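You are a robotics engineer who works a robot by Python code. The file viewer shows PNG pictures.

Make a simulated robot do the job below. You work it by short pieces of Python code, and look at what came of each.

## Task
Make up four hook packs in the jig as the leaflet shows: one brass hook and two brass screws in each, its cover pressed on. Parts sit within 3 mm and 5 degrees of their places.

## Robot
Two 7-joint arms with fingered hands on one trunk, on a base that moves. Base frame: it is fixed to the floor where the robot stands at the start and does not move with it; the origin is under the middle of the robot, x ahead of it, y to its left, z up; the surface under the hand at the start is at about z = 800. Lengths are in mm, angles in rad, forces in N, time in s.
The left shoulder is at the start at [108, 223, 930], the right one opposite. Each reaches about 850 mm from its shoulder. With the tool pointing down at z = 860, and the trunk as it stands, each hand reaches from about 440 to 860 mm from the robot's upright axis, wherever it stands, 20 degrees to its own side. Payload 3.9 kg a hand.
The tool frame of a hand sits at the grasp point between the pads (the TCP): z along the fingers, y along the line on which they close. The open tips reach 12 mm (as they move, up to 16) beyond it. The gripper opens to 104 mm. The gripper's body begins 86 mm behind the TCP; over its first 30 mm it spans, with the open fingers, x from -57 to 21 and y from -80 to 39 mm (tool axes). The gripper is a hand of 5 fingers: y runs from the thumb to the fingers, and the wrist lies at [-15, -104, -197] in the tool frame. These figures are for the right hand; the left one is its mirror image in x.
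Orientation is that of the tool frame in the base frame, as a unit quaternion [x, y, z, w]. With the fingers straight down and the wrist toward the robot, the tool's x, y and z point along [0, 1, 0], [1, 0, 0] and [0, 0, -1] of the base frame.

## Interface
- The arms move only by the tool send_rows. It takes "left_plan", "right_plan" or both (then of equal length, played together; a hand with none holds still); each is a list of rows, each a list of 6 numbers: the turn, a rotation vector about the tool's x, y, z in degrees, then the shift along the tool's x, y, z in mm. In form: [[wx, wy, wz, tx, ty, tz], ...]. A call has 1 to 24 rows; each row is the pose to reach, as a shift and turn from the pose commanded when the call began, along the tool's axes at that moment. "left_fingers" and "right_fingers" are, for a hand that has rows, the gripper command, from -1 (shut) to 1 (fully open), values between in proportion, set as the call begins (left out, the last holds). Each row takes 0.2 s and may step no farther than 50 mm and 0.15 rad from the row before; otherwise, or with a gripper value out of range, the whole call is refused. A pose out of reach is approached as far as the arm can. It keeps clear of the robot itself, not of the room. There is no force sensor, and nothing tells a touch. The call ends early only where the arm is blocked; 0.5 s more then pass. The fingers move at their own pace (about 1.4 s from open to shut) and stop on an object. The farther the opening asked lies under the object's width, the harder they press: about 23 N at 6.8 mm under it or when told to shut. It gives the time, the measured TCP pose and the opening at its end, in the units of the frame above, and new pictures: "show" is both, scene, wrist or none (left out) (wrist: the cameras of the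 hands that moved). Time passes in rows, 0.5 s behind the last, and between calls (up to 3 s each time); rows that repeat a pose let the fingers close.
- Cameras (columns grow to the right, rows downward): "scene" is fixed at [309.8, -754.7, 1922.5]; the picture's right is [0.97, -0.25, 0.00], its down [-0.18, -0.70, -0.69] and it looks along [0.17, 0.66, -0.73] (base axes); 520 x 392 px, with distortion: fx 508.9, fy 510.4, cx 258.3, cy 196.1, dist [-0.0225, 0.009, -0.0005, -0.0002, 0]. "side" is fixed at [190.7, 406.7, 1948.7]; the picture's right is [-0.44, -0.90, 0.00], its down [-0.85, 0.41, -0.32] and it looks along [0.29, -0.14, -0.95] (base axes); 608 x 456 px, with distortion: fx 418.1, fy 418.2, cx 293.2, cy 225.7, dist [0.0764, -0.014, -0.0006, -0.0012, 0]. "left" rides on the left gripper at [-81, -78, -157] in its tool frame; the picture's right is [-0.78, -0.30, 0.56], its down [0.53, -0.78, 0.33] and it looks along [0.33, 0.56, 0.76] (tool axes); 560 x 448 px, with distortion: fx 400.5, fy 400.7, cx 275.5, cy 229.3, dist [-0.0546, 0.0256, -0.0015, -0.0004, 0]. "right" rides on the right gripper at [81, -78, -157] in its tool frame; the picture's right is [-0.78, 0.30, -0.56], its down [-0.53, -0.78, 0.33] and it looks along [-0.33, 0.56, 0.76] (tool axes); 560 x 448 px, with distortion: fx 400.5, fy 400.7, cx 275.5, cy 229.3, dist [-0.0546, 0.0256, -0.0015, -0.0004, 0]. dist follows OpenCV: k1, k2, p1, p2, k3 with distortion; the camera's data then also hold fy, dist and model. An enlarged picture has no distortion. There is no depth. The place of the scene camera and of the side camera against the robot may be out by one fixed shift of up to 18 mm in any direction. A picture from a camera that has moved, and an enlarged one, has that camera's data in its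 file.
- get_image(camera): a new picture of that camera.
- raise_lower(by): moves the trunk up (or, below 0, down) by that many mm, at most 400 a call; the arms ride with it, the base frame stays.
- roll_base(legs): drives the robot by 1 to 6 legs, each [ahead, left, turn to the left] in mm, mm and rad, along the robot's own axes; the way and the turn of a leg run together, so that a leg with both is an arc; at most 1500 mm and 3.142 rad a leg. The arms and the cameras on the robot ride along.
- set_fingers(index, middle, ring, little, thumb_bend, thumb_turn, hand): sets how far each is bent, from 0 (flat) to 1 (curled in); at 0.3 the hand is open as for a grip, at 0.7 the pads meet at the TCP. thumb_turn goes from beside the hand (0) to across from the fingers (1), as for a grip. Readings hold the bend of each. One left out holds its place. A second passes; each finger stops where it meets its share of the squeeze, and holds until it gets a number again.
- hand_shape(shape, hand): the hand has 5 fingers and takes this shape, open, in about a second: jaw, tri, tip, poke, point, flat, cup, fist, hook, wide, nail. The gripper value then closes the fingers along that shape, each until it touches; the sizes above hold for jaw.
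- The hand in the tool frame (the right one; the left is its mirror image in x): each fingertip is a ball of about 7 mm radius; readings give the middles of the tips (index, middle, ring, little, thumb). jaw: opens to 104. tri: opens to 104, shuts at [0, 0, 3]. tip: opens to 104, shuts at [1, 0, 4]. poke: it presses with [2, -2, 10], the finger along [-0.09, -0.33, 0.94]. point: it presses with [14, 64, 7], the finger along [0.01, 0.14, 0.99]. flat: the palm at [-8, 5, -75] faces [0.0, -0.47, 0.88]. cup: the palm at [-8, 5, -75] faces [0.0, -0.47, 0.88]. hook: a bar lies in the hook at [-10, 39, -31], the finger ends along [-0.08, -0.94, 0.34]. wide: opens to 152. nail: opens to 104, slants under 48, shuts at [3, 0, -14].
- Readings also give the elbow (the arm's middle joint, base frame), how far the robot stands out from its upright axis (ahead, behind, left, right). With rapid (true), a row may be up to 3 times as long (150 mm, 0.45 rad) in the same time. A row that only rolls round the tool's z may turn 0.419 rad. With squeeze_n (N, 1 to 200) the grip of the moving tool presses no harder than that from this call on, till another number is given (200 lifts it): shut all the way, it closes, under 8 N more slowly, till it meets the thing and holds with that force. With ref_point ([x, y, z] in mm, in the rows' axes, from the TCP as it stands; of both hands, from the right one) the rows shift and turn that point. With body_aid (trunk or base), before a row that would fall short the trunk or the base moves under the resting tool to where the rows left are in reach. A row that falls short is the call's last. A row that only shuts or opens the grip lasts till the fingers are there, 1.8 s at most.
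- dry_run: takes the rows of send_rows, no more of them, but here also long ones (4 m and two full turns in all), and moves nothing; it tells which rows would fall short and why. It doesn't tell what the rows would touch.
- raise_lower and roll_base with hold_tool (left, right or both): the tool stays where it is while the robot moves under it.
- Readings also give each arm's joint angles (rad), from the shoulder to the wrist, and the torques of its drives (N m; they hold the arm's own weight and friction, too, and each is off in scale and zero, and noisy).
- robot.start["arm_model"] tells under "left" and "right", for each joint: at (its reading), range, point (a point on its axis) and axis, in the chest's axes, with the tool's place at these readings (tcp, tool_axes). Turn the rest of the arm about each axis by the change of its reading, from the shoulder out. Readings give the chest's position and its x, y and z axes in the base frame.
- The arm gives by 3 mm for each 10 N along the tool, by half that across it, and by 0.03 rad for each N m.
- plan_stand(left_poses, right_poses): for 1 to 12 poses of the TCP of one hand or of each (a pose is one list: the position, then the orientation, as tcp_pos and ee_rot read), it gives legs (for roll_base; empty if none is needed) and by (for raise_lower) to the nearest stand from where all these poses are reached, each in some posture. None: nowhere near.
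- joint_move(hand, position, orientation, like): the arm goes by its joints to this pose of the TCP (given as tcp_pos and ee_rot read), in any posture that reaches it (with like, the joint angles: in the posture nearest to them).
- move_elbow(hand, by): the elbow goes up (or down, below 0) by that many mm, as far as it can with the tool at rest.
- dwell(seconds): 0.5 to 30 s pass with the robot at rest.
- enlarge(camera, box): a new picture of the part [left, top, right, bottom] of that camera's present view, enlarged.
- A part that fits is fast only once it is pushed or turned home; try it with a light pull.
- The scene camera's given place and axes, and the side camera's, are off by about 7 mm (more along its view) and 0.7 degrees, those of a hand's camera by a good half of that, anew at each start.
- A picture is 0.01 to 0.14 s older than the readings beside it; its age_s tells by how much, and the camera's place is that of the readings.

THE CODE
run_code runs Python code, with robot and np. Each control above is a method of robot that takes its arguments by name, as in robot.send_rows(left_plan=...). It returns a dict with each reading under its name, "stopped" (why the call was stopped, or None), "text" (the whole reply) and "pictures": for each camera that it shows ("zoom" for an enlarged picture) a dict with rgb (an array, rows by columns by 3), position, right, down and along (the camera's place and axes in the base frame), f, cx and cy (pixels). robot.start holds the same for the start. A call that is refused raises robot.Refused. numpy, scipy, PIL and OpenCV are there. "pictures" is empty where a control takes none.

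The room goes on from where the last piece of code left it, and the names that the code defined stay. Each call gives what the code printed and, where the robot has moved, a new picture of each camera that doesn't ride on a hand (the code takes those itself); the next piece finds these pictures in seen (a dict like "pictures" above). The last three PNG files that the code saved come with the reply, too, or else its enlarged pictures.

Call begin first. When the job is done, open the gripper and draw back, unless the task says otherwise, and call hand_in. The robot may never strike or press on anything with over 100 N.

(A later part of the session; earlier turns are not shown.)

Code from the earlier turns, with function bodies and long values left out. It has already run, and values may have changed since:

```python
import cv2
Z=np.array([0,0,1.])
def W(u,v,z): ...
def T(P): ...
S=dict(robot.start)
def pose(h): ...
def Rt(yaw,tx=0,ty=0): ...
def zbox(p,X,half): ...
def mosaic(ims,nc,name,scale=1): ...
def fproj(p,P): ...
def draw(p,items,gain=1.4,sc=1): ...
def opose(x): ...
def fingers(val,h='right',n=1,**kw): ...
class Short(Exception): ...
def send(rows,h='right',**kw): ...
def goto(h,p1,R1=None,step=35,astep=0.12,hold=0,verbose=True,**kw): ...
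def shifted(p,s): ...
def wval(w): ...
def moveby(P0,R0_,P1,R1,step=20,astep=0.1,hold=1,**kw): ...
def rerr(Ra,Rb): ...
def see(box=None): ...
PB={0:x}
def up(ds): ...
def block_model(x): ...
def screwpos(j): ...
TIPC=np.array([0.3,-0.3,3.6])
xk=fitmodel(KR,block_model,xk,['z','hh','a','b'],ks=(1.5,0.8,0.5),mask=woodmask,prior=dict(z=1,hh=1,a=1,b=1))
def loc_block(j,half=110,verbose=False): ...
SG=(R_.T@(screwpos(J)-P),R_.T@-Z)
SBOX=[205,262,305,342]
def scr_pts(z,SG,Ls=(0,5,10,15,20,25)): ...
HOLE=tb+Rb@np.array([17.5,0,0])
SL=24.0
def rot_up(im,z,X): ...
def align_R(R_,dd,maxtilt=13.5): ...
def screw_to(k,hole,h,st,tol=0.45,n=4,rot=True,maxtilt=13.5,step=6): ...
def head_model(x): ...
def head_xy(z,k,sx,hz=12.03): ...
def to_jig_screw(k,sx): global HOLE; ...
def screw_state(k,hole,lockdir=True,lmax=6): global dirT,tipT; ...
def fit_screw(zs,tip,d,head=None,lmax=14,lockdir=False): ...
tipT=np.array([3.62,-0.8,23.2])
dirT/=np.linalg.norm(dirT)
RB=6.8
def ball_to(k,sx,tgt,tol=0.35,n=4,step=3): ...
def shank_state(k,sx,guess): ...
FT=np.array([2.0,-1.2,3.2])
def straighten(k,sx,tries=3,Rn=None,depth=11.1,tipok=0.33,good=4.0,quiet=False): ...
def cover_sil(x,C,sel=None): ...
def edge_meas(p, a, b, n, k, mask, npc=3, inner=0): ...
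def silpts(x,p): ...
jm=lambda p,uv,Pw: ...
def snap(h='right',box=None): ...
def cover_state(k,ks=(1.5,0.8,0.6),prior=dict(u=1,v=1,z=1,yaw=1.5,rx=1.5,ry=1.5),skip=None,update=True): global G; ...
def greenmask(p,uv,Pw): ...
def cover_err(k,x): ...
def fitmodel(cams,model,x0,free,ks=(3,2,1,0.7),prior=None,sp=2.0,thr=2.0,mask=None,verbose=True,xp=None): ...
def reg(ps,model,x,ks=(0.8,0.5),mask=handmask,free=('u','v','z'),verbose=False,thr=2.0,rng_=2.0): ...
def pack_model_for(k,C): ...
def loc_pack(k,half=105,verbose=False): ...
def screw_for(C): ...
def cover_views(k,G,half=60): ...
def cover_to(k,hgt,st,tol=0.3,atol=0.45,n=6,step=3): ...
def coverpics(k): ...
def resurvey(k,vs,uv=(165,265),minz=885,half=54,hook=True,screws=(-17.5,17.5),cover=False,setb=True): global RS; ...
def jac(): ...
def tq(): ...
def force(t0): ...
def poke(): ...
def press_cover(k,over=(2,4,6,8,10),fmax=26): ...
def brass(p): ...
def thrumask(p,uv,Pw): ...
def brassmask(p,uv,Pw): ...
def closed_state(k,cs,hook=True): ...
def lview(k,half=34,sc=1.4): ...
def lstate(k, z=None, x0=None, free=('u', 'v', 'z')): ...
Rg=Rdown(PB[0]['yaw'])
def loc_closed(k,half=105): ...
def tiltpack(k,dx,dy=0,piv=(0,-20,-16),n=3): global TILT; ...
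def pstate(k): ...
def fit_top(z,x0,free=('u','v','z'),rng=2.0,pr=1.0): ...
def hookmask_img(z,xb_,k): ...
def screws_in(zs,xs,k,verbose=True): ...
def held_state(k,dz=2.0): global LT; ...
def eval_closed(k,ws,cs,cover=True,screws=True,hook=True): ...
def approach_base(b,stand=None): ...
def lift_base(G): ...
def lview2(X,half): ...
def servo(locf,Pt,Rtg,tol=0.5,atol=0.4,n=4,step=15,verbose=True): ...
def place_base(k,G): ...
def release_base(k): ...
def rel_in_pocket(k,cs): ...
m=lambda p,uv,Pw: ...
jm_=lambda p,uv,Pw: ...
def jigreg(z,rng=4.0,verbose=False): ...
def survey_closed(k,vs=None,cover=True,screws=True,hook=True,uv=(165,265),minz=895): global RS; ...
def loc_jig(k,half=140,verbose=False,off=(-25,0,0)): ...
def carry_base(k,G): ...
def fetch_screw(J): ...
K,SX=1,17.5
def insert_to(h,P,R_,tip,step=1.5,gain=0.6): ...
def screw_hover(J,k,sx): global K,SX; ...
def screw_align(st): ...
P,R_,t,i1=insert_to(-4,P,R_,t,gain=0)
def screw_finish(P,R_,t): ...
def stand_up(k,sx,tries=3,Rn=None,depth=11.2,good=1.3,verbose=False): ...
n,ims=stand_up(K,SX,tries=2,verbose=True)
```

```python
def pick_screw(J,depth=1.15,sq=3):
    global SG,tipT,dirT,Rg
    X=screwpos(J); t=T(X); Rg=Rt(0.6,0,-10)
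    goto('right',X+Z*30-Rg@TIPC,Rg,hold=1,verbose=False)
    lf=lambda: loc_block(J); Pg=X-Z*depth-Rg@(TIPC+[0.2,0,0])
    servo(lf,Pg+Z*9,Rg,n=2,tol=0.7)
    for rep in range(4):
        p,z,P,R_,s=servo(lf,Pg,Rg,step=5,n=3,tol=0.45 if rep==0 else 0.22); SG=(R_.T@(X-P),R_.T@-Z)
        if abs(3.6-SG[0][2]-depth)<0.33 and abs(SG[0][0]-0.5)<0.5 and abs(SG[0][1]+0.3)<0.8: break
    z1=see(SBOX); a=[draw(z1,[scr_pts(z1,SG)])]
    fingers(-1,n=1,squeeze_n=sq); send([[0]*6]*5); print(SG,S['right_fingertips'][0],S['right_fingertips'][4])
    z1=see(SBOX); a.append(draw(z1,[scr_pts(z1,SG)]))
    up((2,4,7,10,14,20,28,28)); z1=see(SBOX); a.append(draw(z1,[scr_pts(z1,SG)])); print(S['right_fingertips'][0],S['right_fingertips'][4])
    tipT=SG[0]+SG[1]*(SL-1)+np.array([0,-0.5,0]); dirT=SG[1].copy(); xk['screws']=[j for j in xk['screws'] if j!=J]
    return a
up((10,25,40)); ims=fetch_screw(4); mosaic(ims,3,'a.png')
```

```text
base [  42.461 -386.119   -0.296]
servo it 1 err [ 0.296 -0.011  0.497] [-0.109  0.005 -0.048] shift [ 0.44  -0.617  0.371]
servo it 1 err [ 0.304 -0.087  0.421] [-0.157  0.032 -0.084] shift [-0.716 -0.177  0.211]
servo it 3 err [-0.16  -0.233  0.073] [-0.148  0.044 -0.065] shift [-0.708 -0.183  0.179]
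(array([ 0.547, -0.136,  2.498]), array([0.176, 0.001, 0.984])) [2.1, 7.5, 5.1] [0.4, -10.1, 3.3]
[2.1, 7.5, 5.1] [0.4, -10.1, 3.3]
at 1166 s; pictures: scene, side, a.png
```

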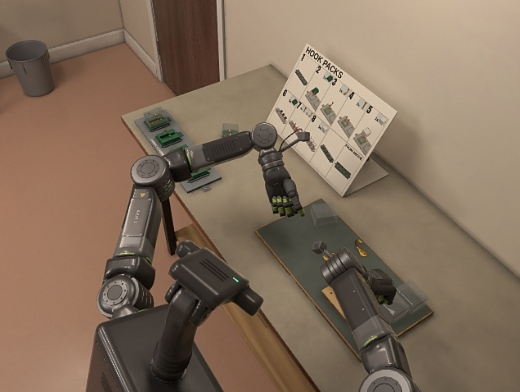

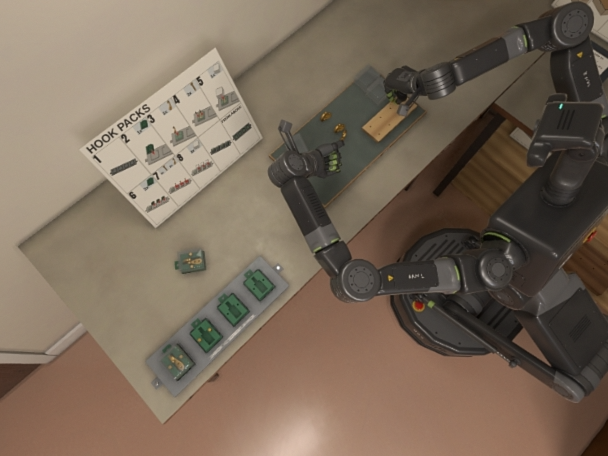

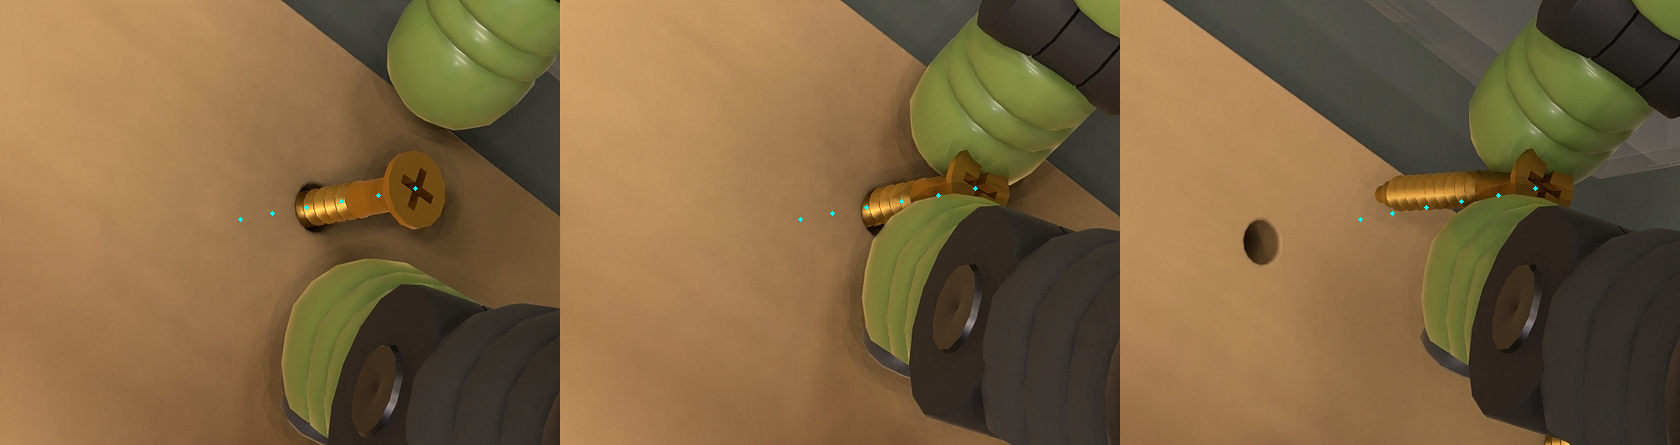

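```python
K,SX=2,17.5
tipT=tipT+np.array([0,2.5,1]); dirT=dirT+np.array([0,0.11,0]); dirT/=np.linalg.norm(dirT)
st=to_jig_screw(K,SX)
for i in range(3): st=screw_state(K,HOLE,False,14)
mosaic(st[4],2,'a.png')
```

```text
base [-41.998 391.752   0.335]
tip-hole [ 0.707  1.658 32.639] lean [6.387 0.366] med 0.06 tipT [ 4.796  2.65  25.471] head [0.593 0.007 1.99 ]
tip-hole [ 0.711  1.677 32.648] lean [6.387 0.366] med 0.05 tipT [ 4.809  2.657 25.471] head [0.607 0.013 1.99 ]
tip-hole [ 0.732  1.758 32.925] lean [7.378 0.493] med 0.06 tipT [ 4.847  2.678 25.174] head [ 0.604 -0.381  1.75 ]
tip-hole [ 0.734  1.784 32.938] lean [7.368 0.723] med 0.06 tipT [ 4.865  2.681 25.167] head [ 0.528 -0.374  1.761]
tip-hole [ 0.747  1.774 32.937] lean [7.559 0.564] med 0.06 tipT [ 4.859  2.692 25.163] head [ 0.589 -0.443  1.754]
at 1174 s; pictures: scene, side, a.png
```

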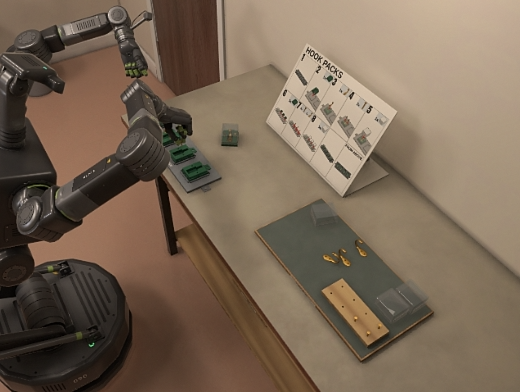

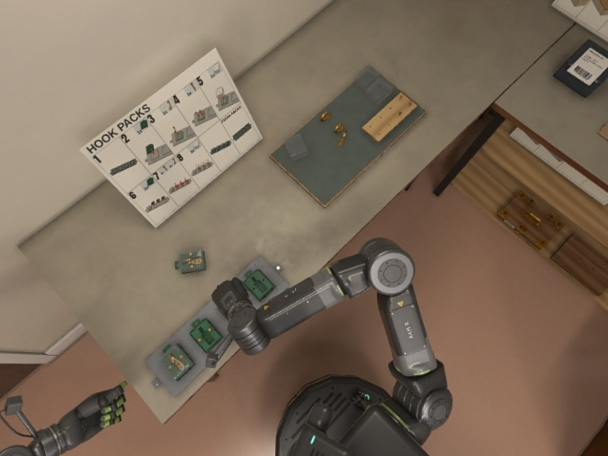

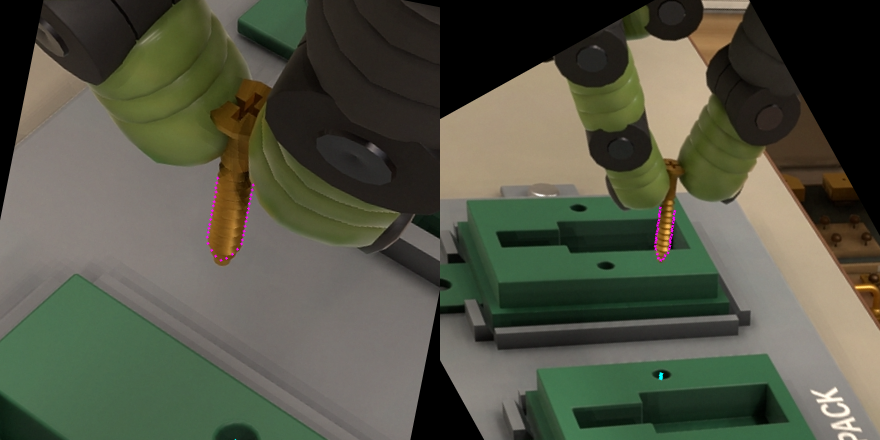

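```python
def screw_align(st):
    global dirT
    st=screw_to(K,HOLE,28,st,rot=True,n=1); d0=dirT.copy(); ds=[]
    for i in range(3): st=screw_state(K,HOLE,False,14); ds.append(dirT.copy())
    dirT=np.median(ds+[d0],0); dirT/=np.linalg.norm(dirT); st=screw_state(K,HOLE)
    lean=np.degrees(np.linalg.norm(T(st[3])[:2]))
    if lean>6: raise Short('lean changed')
    st=screw_to(K,HOLE,8,st,rot=lean>1.2,n=1,step=6)
    st=screw_to(K,HOLE,2.2,st,rot=False,tol=0.35,n=6,step=3)
    e=T(st[2]-HOLE)
    if abs(e[:2]).max()>0.55: raise Short('not over hole %s'%e)
    return st
st=screw_align(st); P,R_,t=st[:3]
P,R_,t,i1=insert_to(-4,P,R_,t,gain=0)
mosaic(st[4]+i1,4,'a.png')
```

```text
tip-hole [ 0.523  0.533 28.094] lean [-0.098 -0.288] med 0.10 tipT [ 5.029  2.639 25.339] head [ 0.76  -0.496  1.931]
tip-hole [ 0.589  0.417 28.182] lean [-0.23  -0.355] med 0.07 tipT [ 4.898  2.69  25.264] head [ 0.655 -0.39   1.844]
tip-hole [ 0.586  0.414 28.184] lean [-0.242 -0.372] med 0.07 tipT [ 4.893  2.69  25.271] head [ 0.656 -0.384  1.849]
tip-hole [ 0.579  0.429 28.179] lean [-0.549  0.084] med 0.07 tipT [ 4.906  2.686 25.285] head [ 0.477 -0.264  1.883]
tip-hole [ 0.507  0.538 28.1  ] lean [-0.235 -0.323] med 0.10 tipT [ 5.035  2.621 25.333] head [ 0.777 -0.457  1.915]
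tip-hole [-0.295 -0.222  8.246] lean [-0.058 -0.283] med 0.06 tipT [ 4.949  2.592 25.007] head [ 0.692 -0.485  1.589]
tip-hole [-0.263 -0.156  1.934] lean [-0.206 -0.349] med 0.02 tipT [ 5.045  2.567 25.124] head [ 0.788 -0.51   1.706]
expected tip-hole [-0.233 -0.332 -4.397] [2.1, 7.5, 5.1] [0.4, -10.1, 3.3]
at 1179 s; pictures: scene, side, a.png
```

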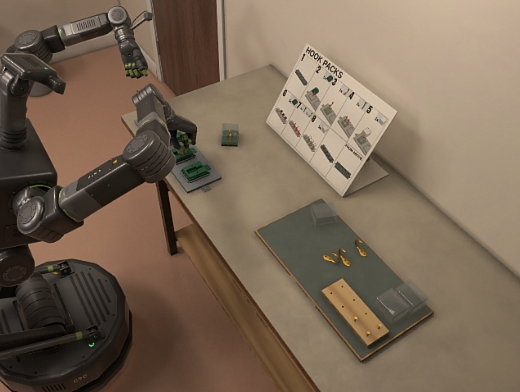

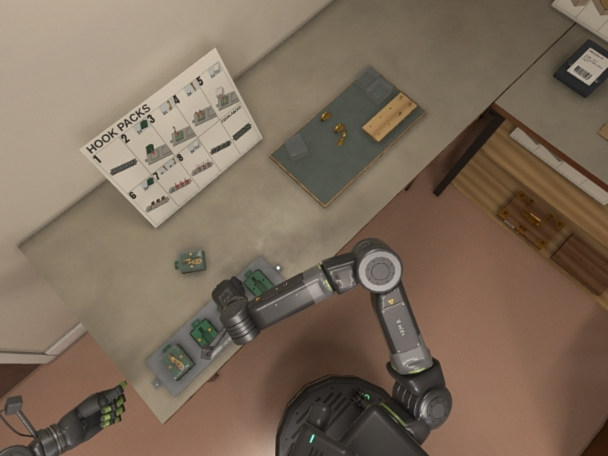

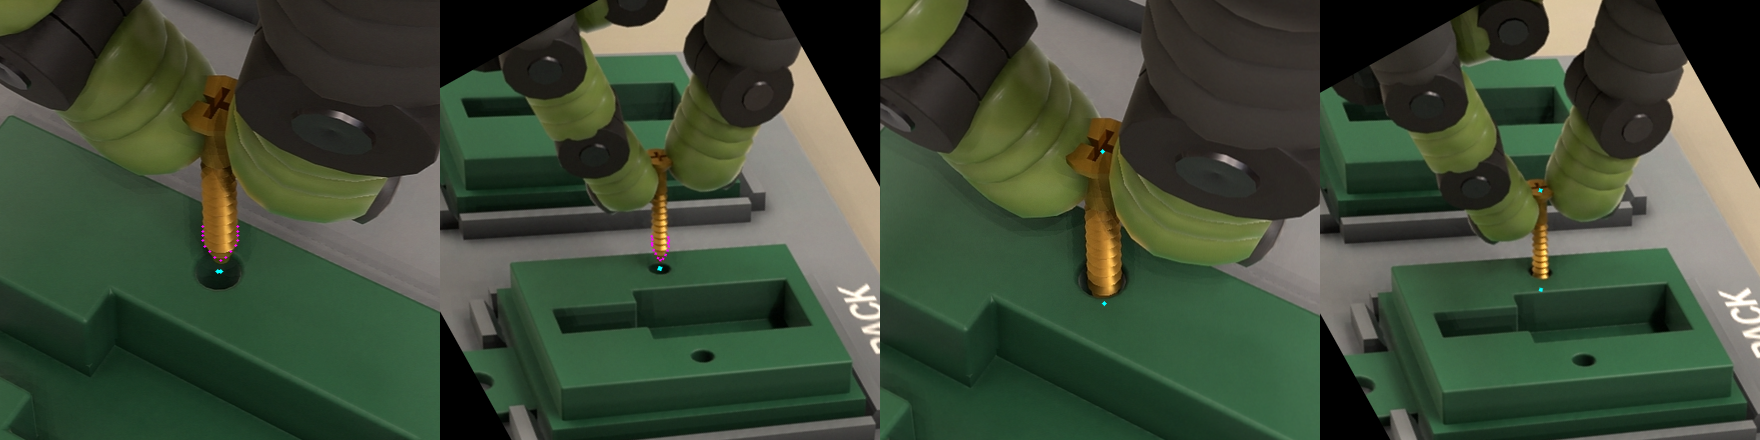

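```python
def screw_finish(P,R_,t,margin=1.3):
    low=min((R_@(np.array(S['right_fingertips'][i])-tipT))[2] for i in(0,4))-7.0
    h=max(-11.7,-(low-margin)); print('insert to',round(h,1))
    P,R_,t,i1=insert_to(h+2.2,P,R_,t,step=1.5)
    P,R_,t,i1=insert_to(h,P,R_,t,step=0.7,gain=0.5)
    fingers(wval(14),n=3); send([[0]*6]*5)
    up((2,5,10,16,20,20)); send([[0]*6]*10)
    P,R_,h,n,c,im=shank_state(K,SX,np.zeros(2)); print('LEAN %.1f'%np.linalg.norm(n),'tip',h-np.radians(n)*24)
    return n,i1+im
n,ims=screw_finish(P,R_,t); mosaic(ims,4,'a.png')
```

```text
insert to -11.1
expected tip-hole [ 0.561  0.125 -7.985] [2.1, 7.5, 5.1] [0.4, -10.1, 3.3]
expected tip-hole [ -0.237   0.31  -11.279] [2.1, 7.5, 5.1] [0.4, -10.1, 3.3]
head [-1.118 -1.513] rim [-0.247 -0.531] lean [-4.158 -4.688] ball [-1.169 -1.593 30.967] bottom 24.17
LEAN 6.3 tip [0.624 0.451]
at 1188 s; pictures: scene, side, a.png
```

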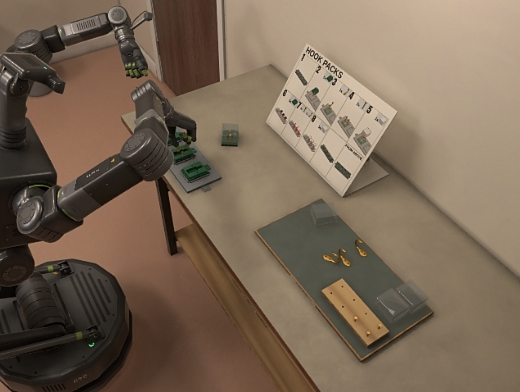

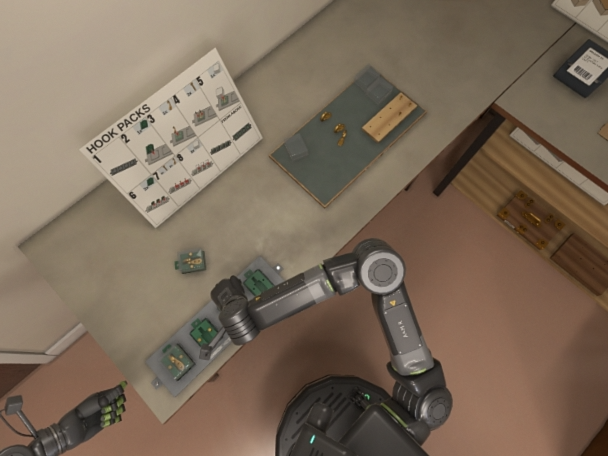

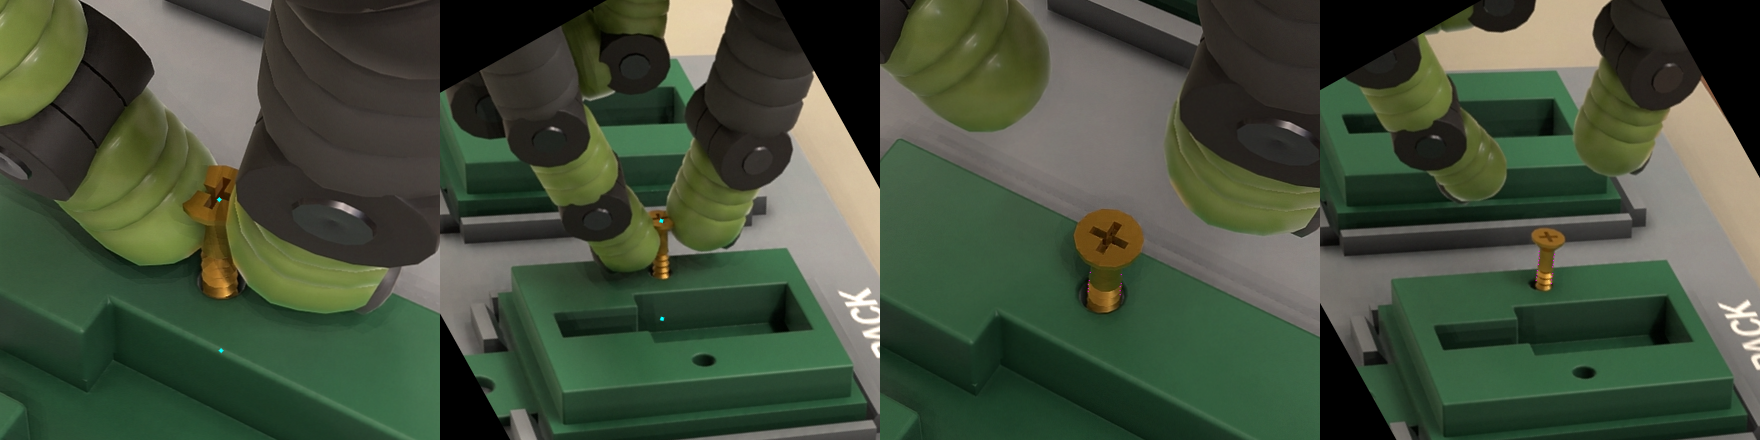

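```python
up((10,25,40)); ims=fetch_screw(5); mosaic(ims,3,'a.png')
```

```text
base [  33.793 -364.902   -0.238]
servo it 1 err [ 0.689 -0.166  0.117] [ 0.025  0.02  -0.048] shift [ 0.167 -0.317 -0.028]
servo it 1 err [ 0.235 -0.36  -0.004] [0.007 0.064 0.061] shift [-0.023 -0.894 -0.057]
(array([ 0.657, -0.528,  2.401]), array([0.174, 0.001, 0.985])) [1.2, 7.1, 4.5] [0.3, -8.0, 3.6]
[1.2, 7.1, 4.5] [0.3, -8.0, 3.6]
at 1203 s; pictures: scene, side, a.png
```

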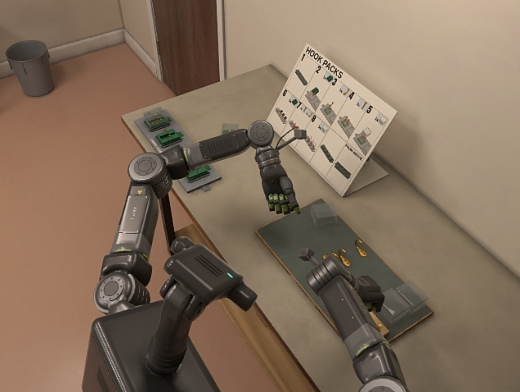

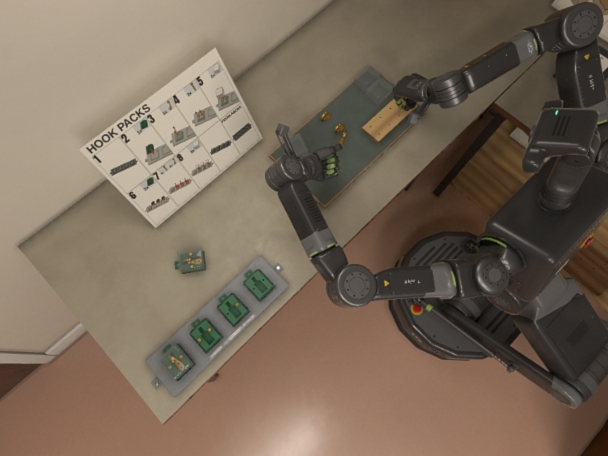

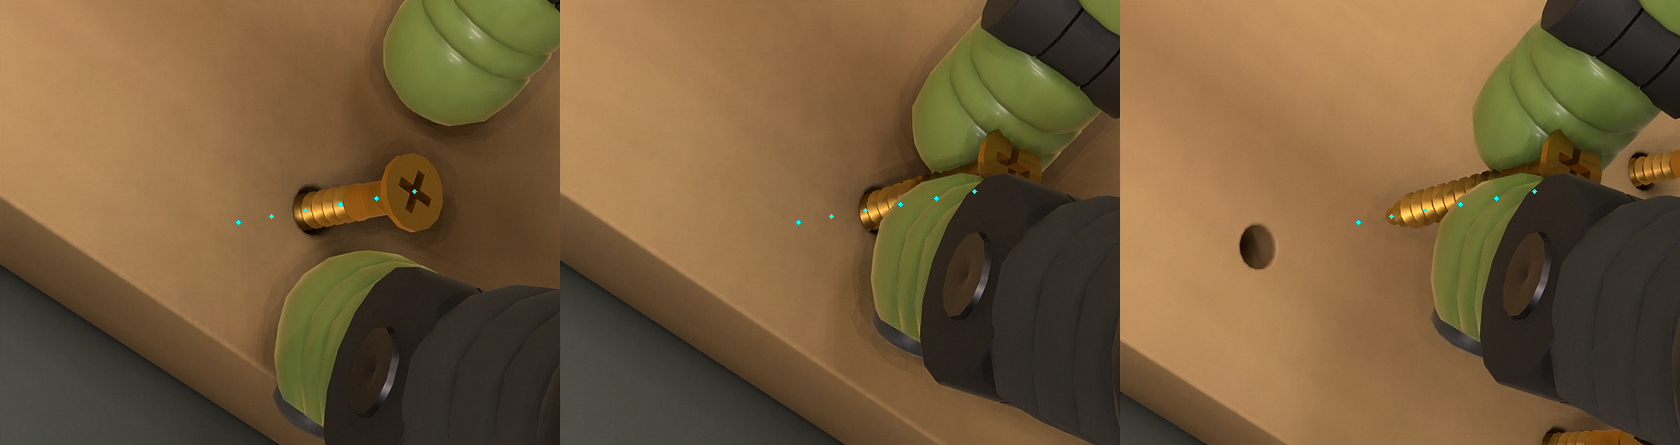

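```python
K,SX=2,-17.5
tipT=tipT+np.array([0,-0.5,-3.0]); dirT=dirT+np.array([0,-0.08,0]); dirT/=np.linalg.norm(dirT)
st=to_jig_screw(K,SX)
for i in range(3): st=screw_state(K,HOLE,False,14)
im0=st[4]
assert np.linalg.norm((tipT-dirT*SL)[:2])<3
st=screw_align(st); P,R_,t=st[:3]
mosaic(im0+st[4],4,'a.png')
```

```text
base [-36.736 385.941  -0.353]
tip-hole [ 1.667  1.874 33.01 ] lean [-4.568  0.012] med 0.06 tipT [ 5.175 -1.106 21.608] head [ 1.023  0.781 -1.955]
tip-hole [ 1.688  1.85  32.921] lean [-4.568  0.012] med 0.06 tipT [ 5.165 -1.087 21.703] head [ 1.013  0.801 -1.86 ]
tip-hole [ 1.733  2.143 33.217] lean [-4.204  3.734] med 0.06 tipT [ 5.398 -1.036 21.372] head [-0.28   0.681 -1.883]
tip-hole [ 1.713  2.106 33.108] lean [-4.499  3.67 ] med 0.05 tipT [ 5.392 -1.065 21.454] head [-0.26   0.776 -1.798]
tip-hole [ 1.707  2.1   33.109] lean [-4.512  3.627] med 0.05 tipT [ 5.389 -1.072 21.45 ] head [-0.246  0.775 -1.806]
tip-hole [ 0.193  0.213 28.018] lean [0.187 0.28 ] med 0.08 tipT [ 5.326 -1.046 21.159] head [-0.308  0.8   -2.097]
tip-hole [ 0.217  0.059 28.01 ] lean [ 0.467 -1.029] med 0.07 tipT [ 5.181 -1.03  21.194] head [ 0.081  0.707 -2.193]
tip-hole [ 0.196  0.056 27.998] lean [ 0.289 -1.043] med 0.08 tipT [ 5.175 -1.046 21.218] head [ 0.081  0.766 -2.165]
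tip-hole [ 0.202  0.158 28.041] lean [ 0.139 -0.078] med 0.06 tipT [ 5.268 -1.04  21.144] head [-0.22   0.828 -2.145]
tip-hole [ 0.193  0.135 28.001] lean [ 0.241 -0.553] med 0.07 tipT [ 5.246 -1.042 21.21 ] head [-0.048  0.788 -2.127]
tip-hole [-1.003 -0.828  7.609] lean [ 0.229 -0.549] med 0.07 tipT [ 5.489 -1.215 21.125] head [ 0.194  0.615 -2.212]
tip-hole [0.489 0.51  2.665] lean [ 0.202 -0.548] med 0.05 tipT [ 5.443 -1.167 21.081] head [ 0.148  0.662 -2.256]
tip-hole [-0.46   0.26   1.336] lean [ 0.153 -0.618] med 0.05 tipT [ 5.452 -1.161 21.154] head [ 0.158  0.668 -2.183]
tip-hole [0.026 0.309 2.39 ] lean [ 0.119 -0.608] med 0.05 tipT [ 5.372 -1.115 21.071] head [ 0.078  0.715 -2.266]
at 1214 s; pictures: scene, side, a.png
```

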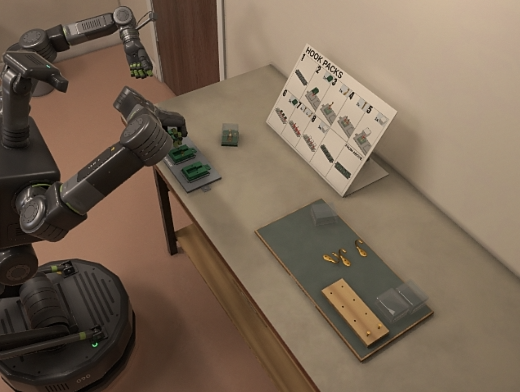

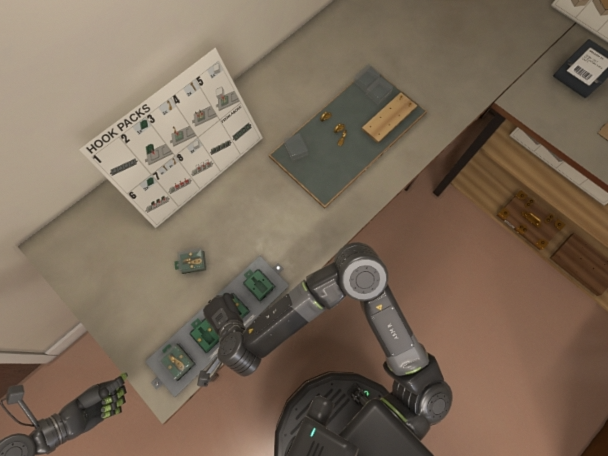

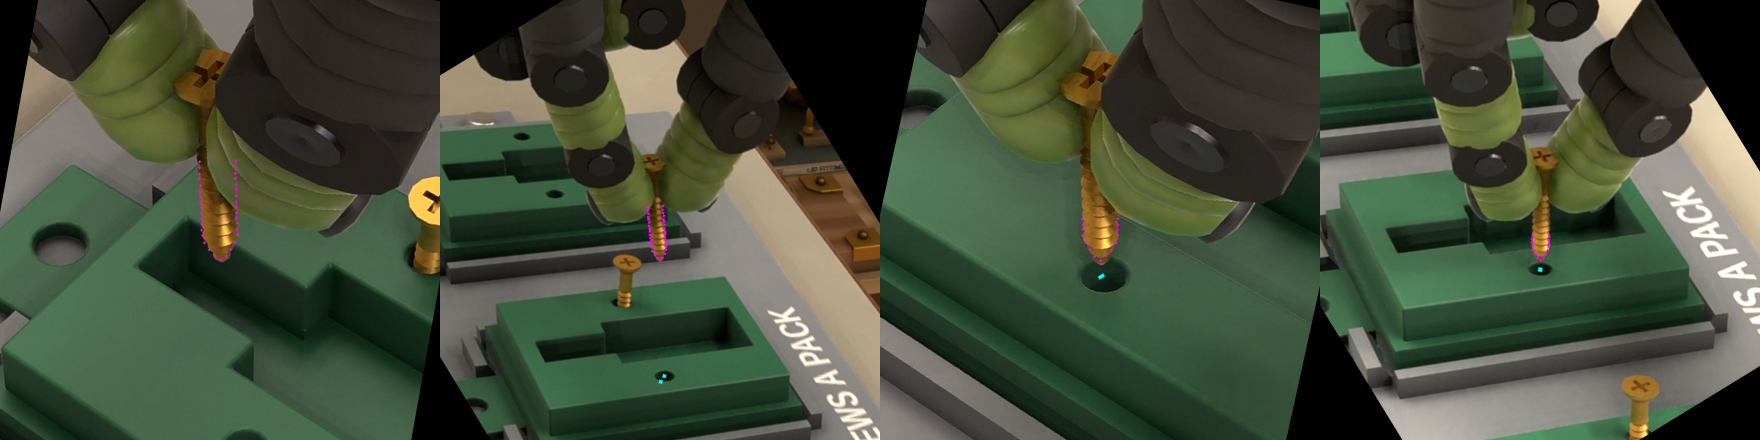

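```python
P,R_,t,i1=insert_to(-4,P,R_,t,gain=0)
assert T(t-HOLE)[2]<-2.8
n,ims=screw_finish(P,R_,t,margin=2.0); mosaic(i1+ims,3,'a.png')
```

```text
expected tip-hole [ 0.343 -0.19  -3.045] [1.6, 6.1, 4.8] [0.3, -8.0, 3.6]
insert to -8.2
expected tip-hole [-0.044 -0.314 -6.612] [1.6, 6.1, 4.8] [0.3, -8.0, 3.6]
expected tip-hole [ 0.27  -0.202 -7.725] [1.6, 6.1, 4.8] [0.3, -8.0, 3.6]
head [-1.848  0.171] rim [-0.287 -0.089] lean [-7.452  1.238] ball [-1.112 -1.202 30.111] bottom 23.31
LEAN 7.6 tip [ 1.274 -0.348]
at 1225 s; pictures: scene, side, a.png
```

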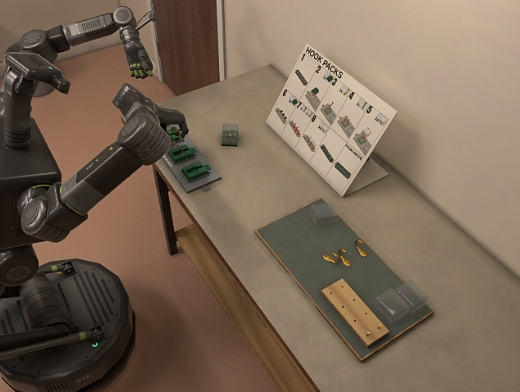

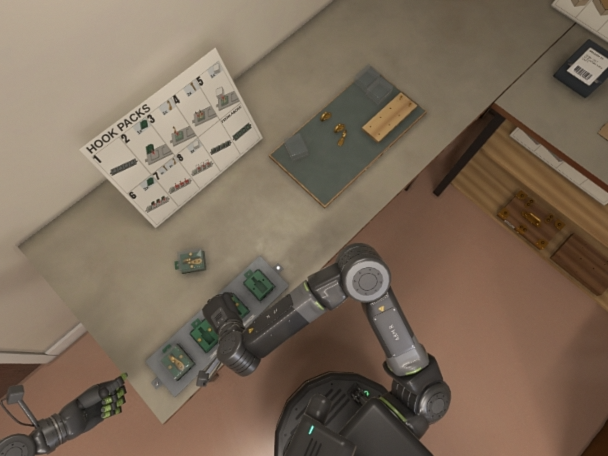

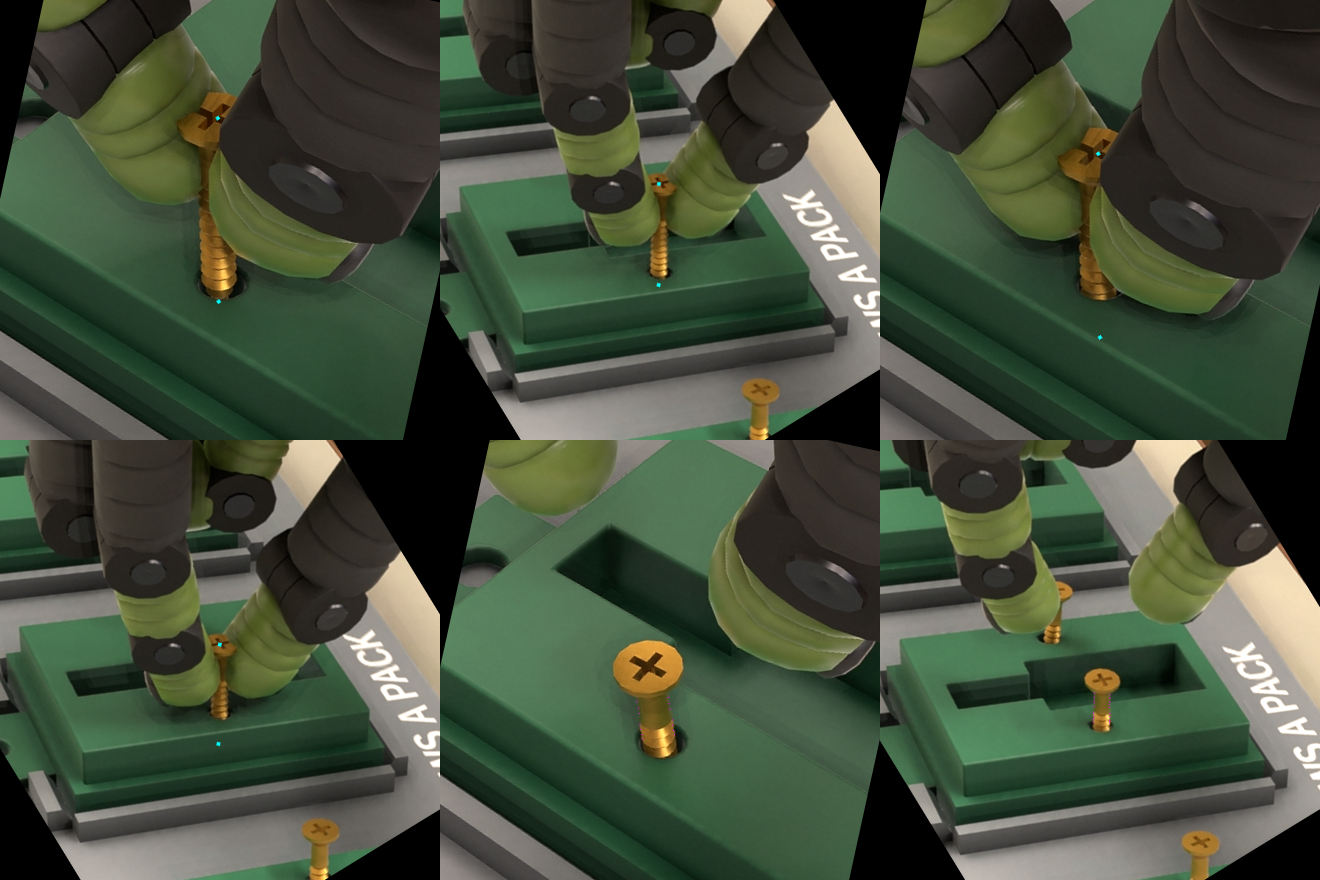

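```python
up((10,25,40)); ims=fetch_screw(6); mosaic(ims,3,'a.png')
```

```text
base [  45.818 -415.915   -0.009]
servo it 2 err [0.259 0.157 0.02 ] [-0.161 -0.061  0.004] shift [-0.218  0.174  0.479]
servo it 1 err [-0.042  0.095 -0.343] [-0.331 -0.219 -0.012] shift [-0.352 -0.149  0.81 ]
(array([ 0.158, -0.267,  2.144]), array([ 0.179, -0.004,  0.984])) [2.2, 4.5, 4.3] [0.5, -7.6, 2.8]
[2.2, 4.5, 4.3] [0.9, -8.2, 3.2]
at 1241 s; pictures: scene, side, a.png
```

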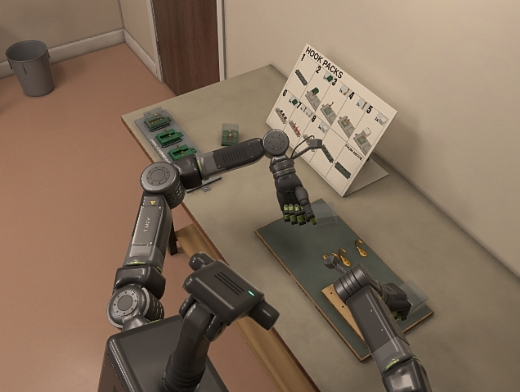

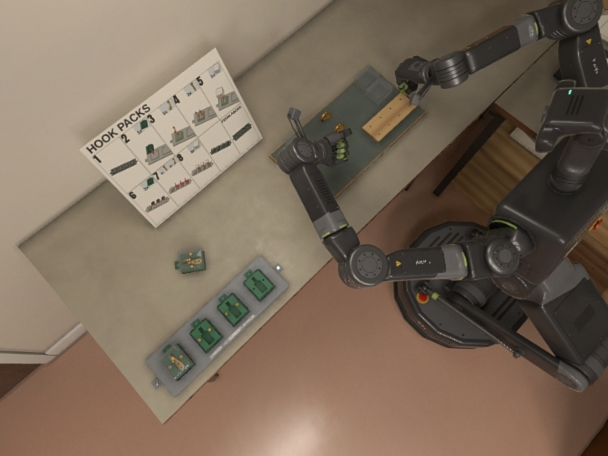

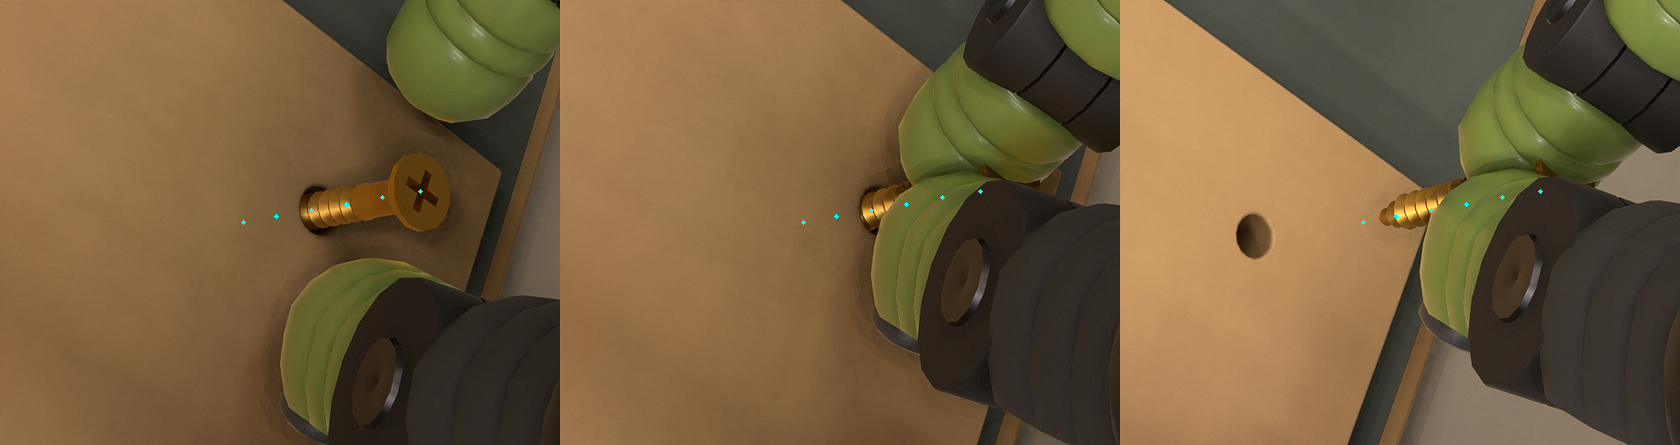

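```python
P,R_=pose('right'); zl=lview2(P-Z*8,30); z1=see(SBOX); print(S['right_fingertips'][0],S['right_fingertips'][4],S['right_gripper_width'])
mosaic([rot_up(draw(zl,[],gain=1.8),zl,P-Z*8),rot_up(draw(z1,[],gain=1.8),z1,P-Z*8)],2,'a.png')
```

```text
[2.2, 4.5, 4.3] [0.9, -8.2, 3.2] 0.0
at 1241 s; pictures: a.png
```

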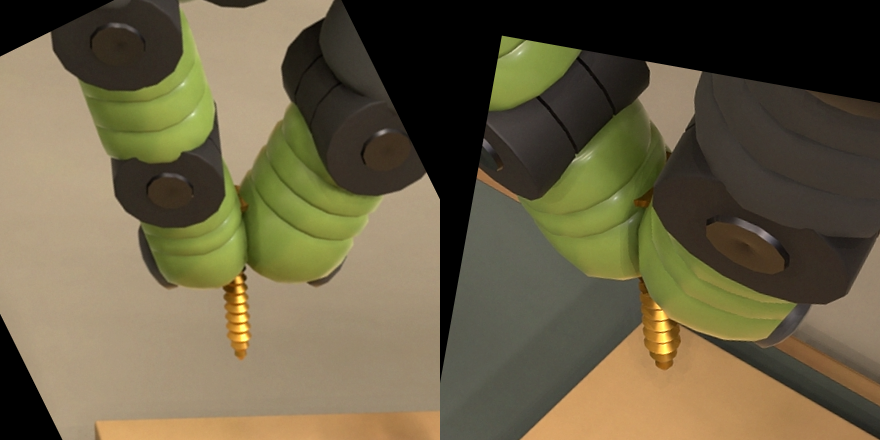

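```python
HB=screwpos(6)-Z*xk['hh']
def holereg(z,X,r=2.4,rng=6):
    g=cv2.GaussianBlur(np.array(z['rgb']).astype(np.float32).mean(2),(0,0),1.0); an=np.linspace(0,2*np.pi,32,endpoint=False); C=np.stack([np.cos(an),np.sin(an),0*an],1)
    px=z['f']/np.linalg.norm(X-z['position']); o=np.arange(-rng*px,rng*px,0.5); OX,OY=np.meshgrid(o,o)
    def sm(rr):
        uv=fproj(z,X+C*rr); return cv2.remap(g,(uv[None,:,0]+OX.ravel()[:,None]).astype(np.float32),(uv[None,:,1]+OY.ravel()[:,None]).astype(np.float32),cv2.INTER_LINEAR,borderMode=cv2.BORDER_REPLICATE)
    s=np.clip(sm(r+0.45)-sm(r-0.45),-25,25).mean(1); i=s.argmax(); dep=(X-z['position'])@z['along']
    return -(np.array(z['right'])*OX.ravel()[i]+np.array(z['down'])*OY.ravel()[i])*dep/z['f'],s[i]
def back_state(lock=True):
    global tipT,dirT
    p=see(); P,R_=p['tool']; tip=P+R_@tipT; mid=(tip+HB)/2
    zt=see(zbox(p,mid,42)); zl=lview2(mid,34); s,q1=holereg(zt,HB,rng=3); s2,q2=holereg(zl,HB,rng=8); zt=shifted(zt,s); zl=shifted(zl,s2); P=P+s
    t,dd,med,uvs=fit_screw([zt,zl],P+R_@tipT,R_@dirT,None,8,lock); tipT=R_.T@(t-P); dirT=R_.T@dd; ims=[]
    for zz,uv in zip((zt,zl),uvs):
        im=draw(zz,[HB,np.r_[t[:2],HB[2]]])
        for a in uv: cv2.circle(im,(int(round(a[0])),int(round(a[1]))),1,(255,0,255),-1)
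        ims.append(rot_up(im,zz,mid))
    print('shifts',T(s).round(1),T(s2).round(1),'q %.0f %.0f'%(q1,q2),'tip-hole',T(t-HB),'lean',np.degrees(T(dd)[:2]),'med %.2f'%med,'tipT',tipT)
    return P,R_,t,dd,ims
tipT=tipT+np.array([-1,0,-3.0]); st=back_state(); st=back_state(); mosaic(st[4],2,'a.png')
```

```text
shifts [ 0.1  0.7 -0.4] [ 1.4 -0.9  0. ] q 25 25 tip-hole [-1.377  0.917 22.233] lean [-0.124  0.059] med 0.07 tipT [ 5.618 -1.329 21.303]
shifts [ 0.1  0.7 -0.3] [ 1.4 -0.9  0. ] q 25 25 tip-hole [-1.388  0.908 22.217] lean [-0.124  0.059] med 0.06 tipT [ 5.654 -1.356 21.349]
at 1241 s; pictures: a.png
```

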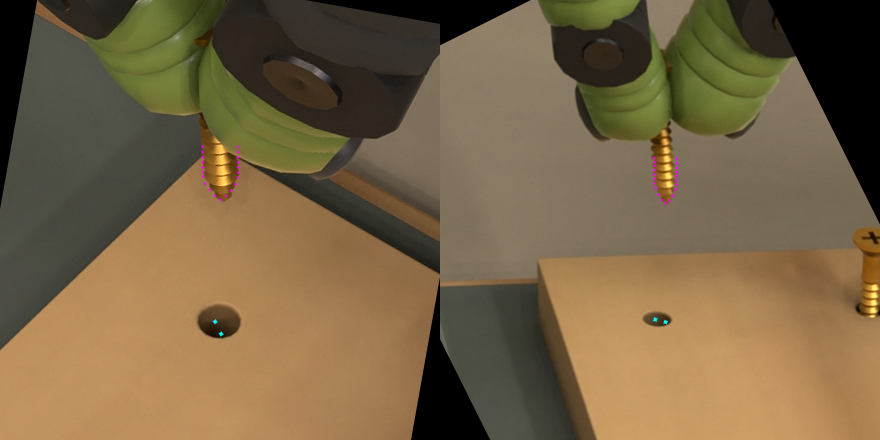

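```python
def holereg(z,X,r=2.4,rng=6):
    g=cv2.GaussianBlur(np.array(z['rgb']).astype(np.float32).mean(2),(0,0),1.0); an=np.linspace(0,2*np.pi,32,endpoint=False); C=np.stack([np.cos(an),np.sin(an),0*an],1)
    px=z['f']/np.linalg.norm(X-z['position']); o=np.arange(-rng*px,rng*px,0.5); OX,OY=np.meshgrid(o,o)
    def sm(rr):
        uv=fproj(z,X+C*rr); return cv2.remap(g,(uv[None,:,0]+OX.ravel()[:,None]).astype(np.float32),(uv[None,:,1]+OY.ravel()[:,None]).astype(np.float32),cv2.INTER_LINEAR,borderMode=cv2.BORDER_REPLICATE)
    s=np.clip(sm(r+0.5)-sm(r-0.5),-25,25).mean(1); i=s>s.max()-1.5; dep=(X-z['position'])@z['along']
    return -(np.array(z['right'])*OX.ravel()[i].mean()+np.array(z['down'])*OY.ravel()[i].mean())*dep/z['f'],s.max()
for i in range(3): st=back_state(False)
print('head',tipT-dirT*24)
mosaic(st[4],2,'a.png')
```

```text
shifts [ 0.4  0.9 -0.3] [ 1.6 -1.  -0.1] q 25 25 tip-hole [-1.249  1.276 22.322] lean [-3.689  4.299] med 0.08 tipT [ 5.744 -1.457 21.248]
shifts [ 0.4  0.9 -0.3] [ 1.6 -1.  -0.1] q 25 25 tip-hole [-1.26   1.294 22.339] lean [-3.633  4.289] med 0.08 tipT [ 5.758 -1.46  21.223]
shifts [ 0.4  0.9 -0.3] [ 1.6 -1.  -0.1] q 25 25 tip-hole [-1.286  1.186 22.213] lean [-3.921  3.142] med 0.10 tipT [ 5.673 -1.488 21.366]
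head [ 0.101  0.181 -1.919]
at 1241 s; pictures: a.png
```

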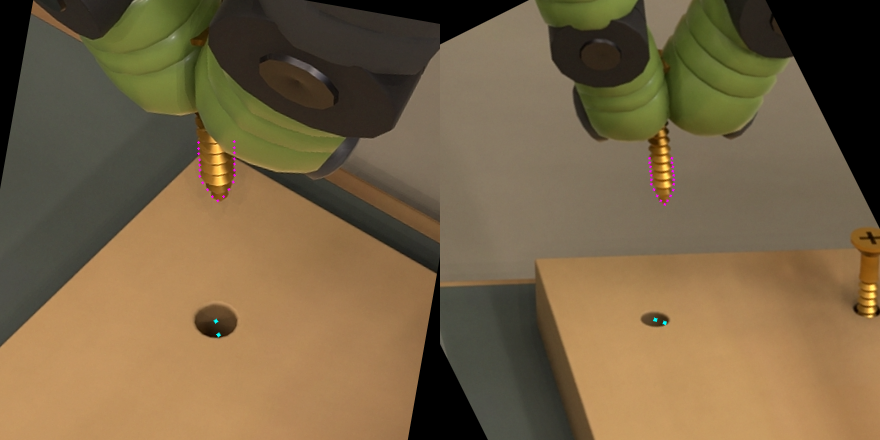

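```python
P,R_,t,dd,ims=st; R1=align_R(R_,dd)
moveby(P,R_,HB+Z*8-R1@tipT,R1,step=3,hold=2); P,R_,t,dd,ims=st=back_state()
for it in range(6):
    e=T(t-HB)
    if abs(e[:2]).max()<0.35 and e[2]<4: break
    moveby(P,R_,P+W(-e[0]*0.7,-e[1]*0.7,2.8-e[2]),R_,step=2,hold=2); P,R_,t,dd,ims=st=back_state()
assert abs(T(t-HB)[:2]).max()<0.6
up(list(-np.linspace(0,T(t-HB)[2]+6.5,7)[1:])+[-T(t-HB)[2]-6.5]*2)
zl=lview2(HB+Z*8,30); z1=see(SBOX)
mosaic(ims+[rot_up(draw(z1,[],gain=1.5),z1,HB+Z*6),rot_up(draw(zl,[],gain=1.5),zl,HB+Z*6)],4,'a.png')
```

```text
shifts [-0.2 -0.1 -0.1] [ 1.6 -1.1  0. ] q 25 25 tip-hole [0.675 0.59  7.399] lean [-0.12   0.469] med 0.06 tipT [ 5.279 -1.078 22.8  ]
shifts [0.9 0.6 0.4] [ 1.6 -1.1  0. ] q 25 25 tip-hole [ 0.313 -0.83   2.005] lean [-0.106  0.436] med 0.21 tipT [ 4.857 -0.832 23.308]
shifts [ 0.1 -0.1  0.2] [ 1.6 -1.1  0. ] q 25 25 tip-hole [ 0.164 -0.192  3.096] lean [-0.222  0.418] med 0.10 tipT [ 4.817 -0.606 23.062]
at 1247 s; pictures: scene, side, a.png
```

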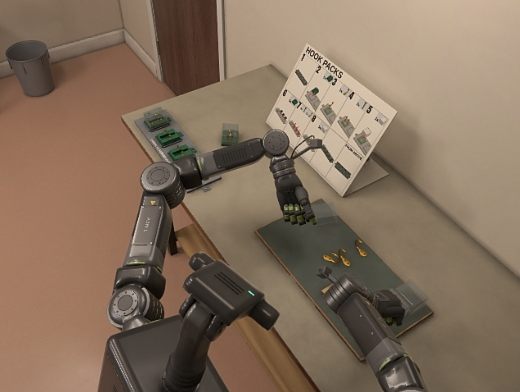

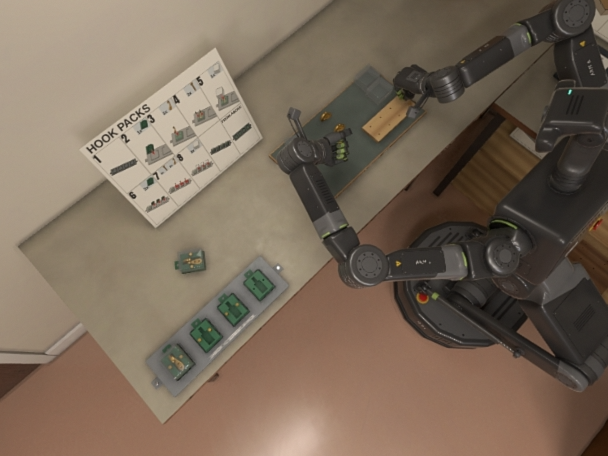

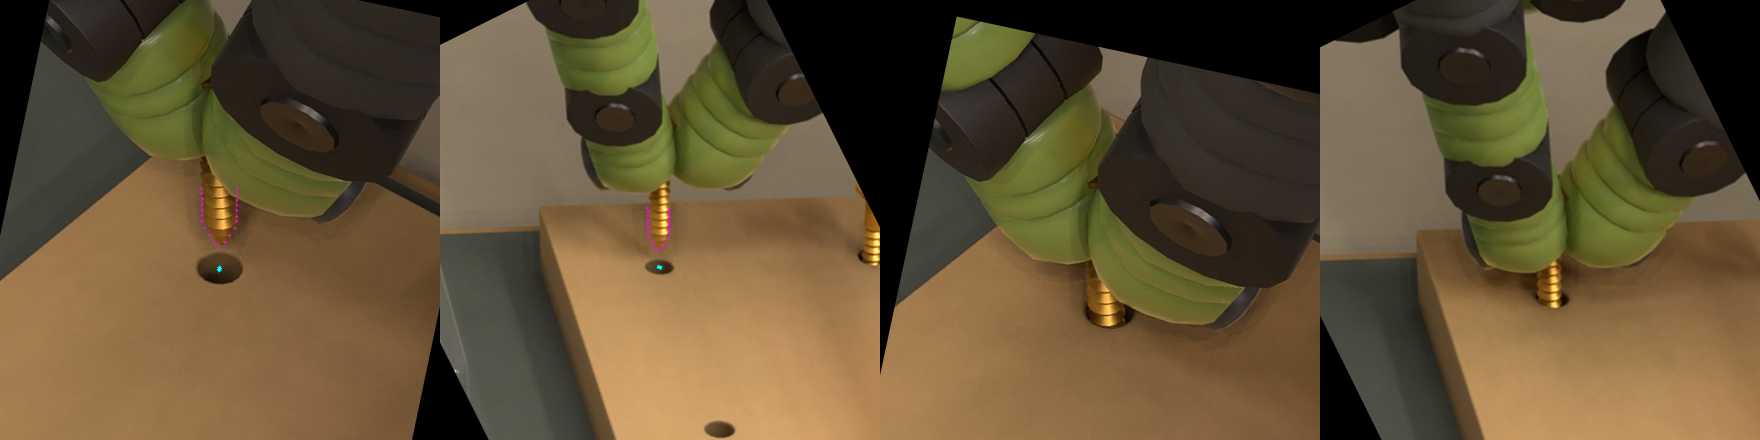

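```python
up((-0.7,-1.4,-1.4)); fingers(wval(16),n=3); send([[0]*6]*4); up((2,5,10,14,14)); send([[0]*6]*8)
xk['screws']=[7]
def head_at(z,X):
    t=T(X); PB['t']=dict(u=t[0],v=t[1],z=t[2]-12.03,yaw=0)
    try: h,x=head_xy(z,'t',0)
    finally: del PB['t']
    return opose(x)[1],x
p,z,P,R_,s=loc_block(6); z1=shifted(see(zbox(p,screwpos(6)-s,42)),s); X6,x=head_at(z1,screwpos(6)); print(T(X6-screwpos(6)),T(s))
mosaic([draw(z1,[head_model(x)]),draw(z,[block_model(xk)])],2,'a.png')
```

```text
[-1.502  1.226  0.   ] [0.384 0.398 0.519]
at 1253 s; pictures: scene, side, a.png
```

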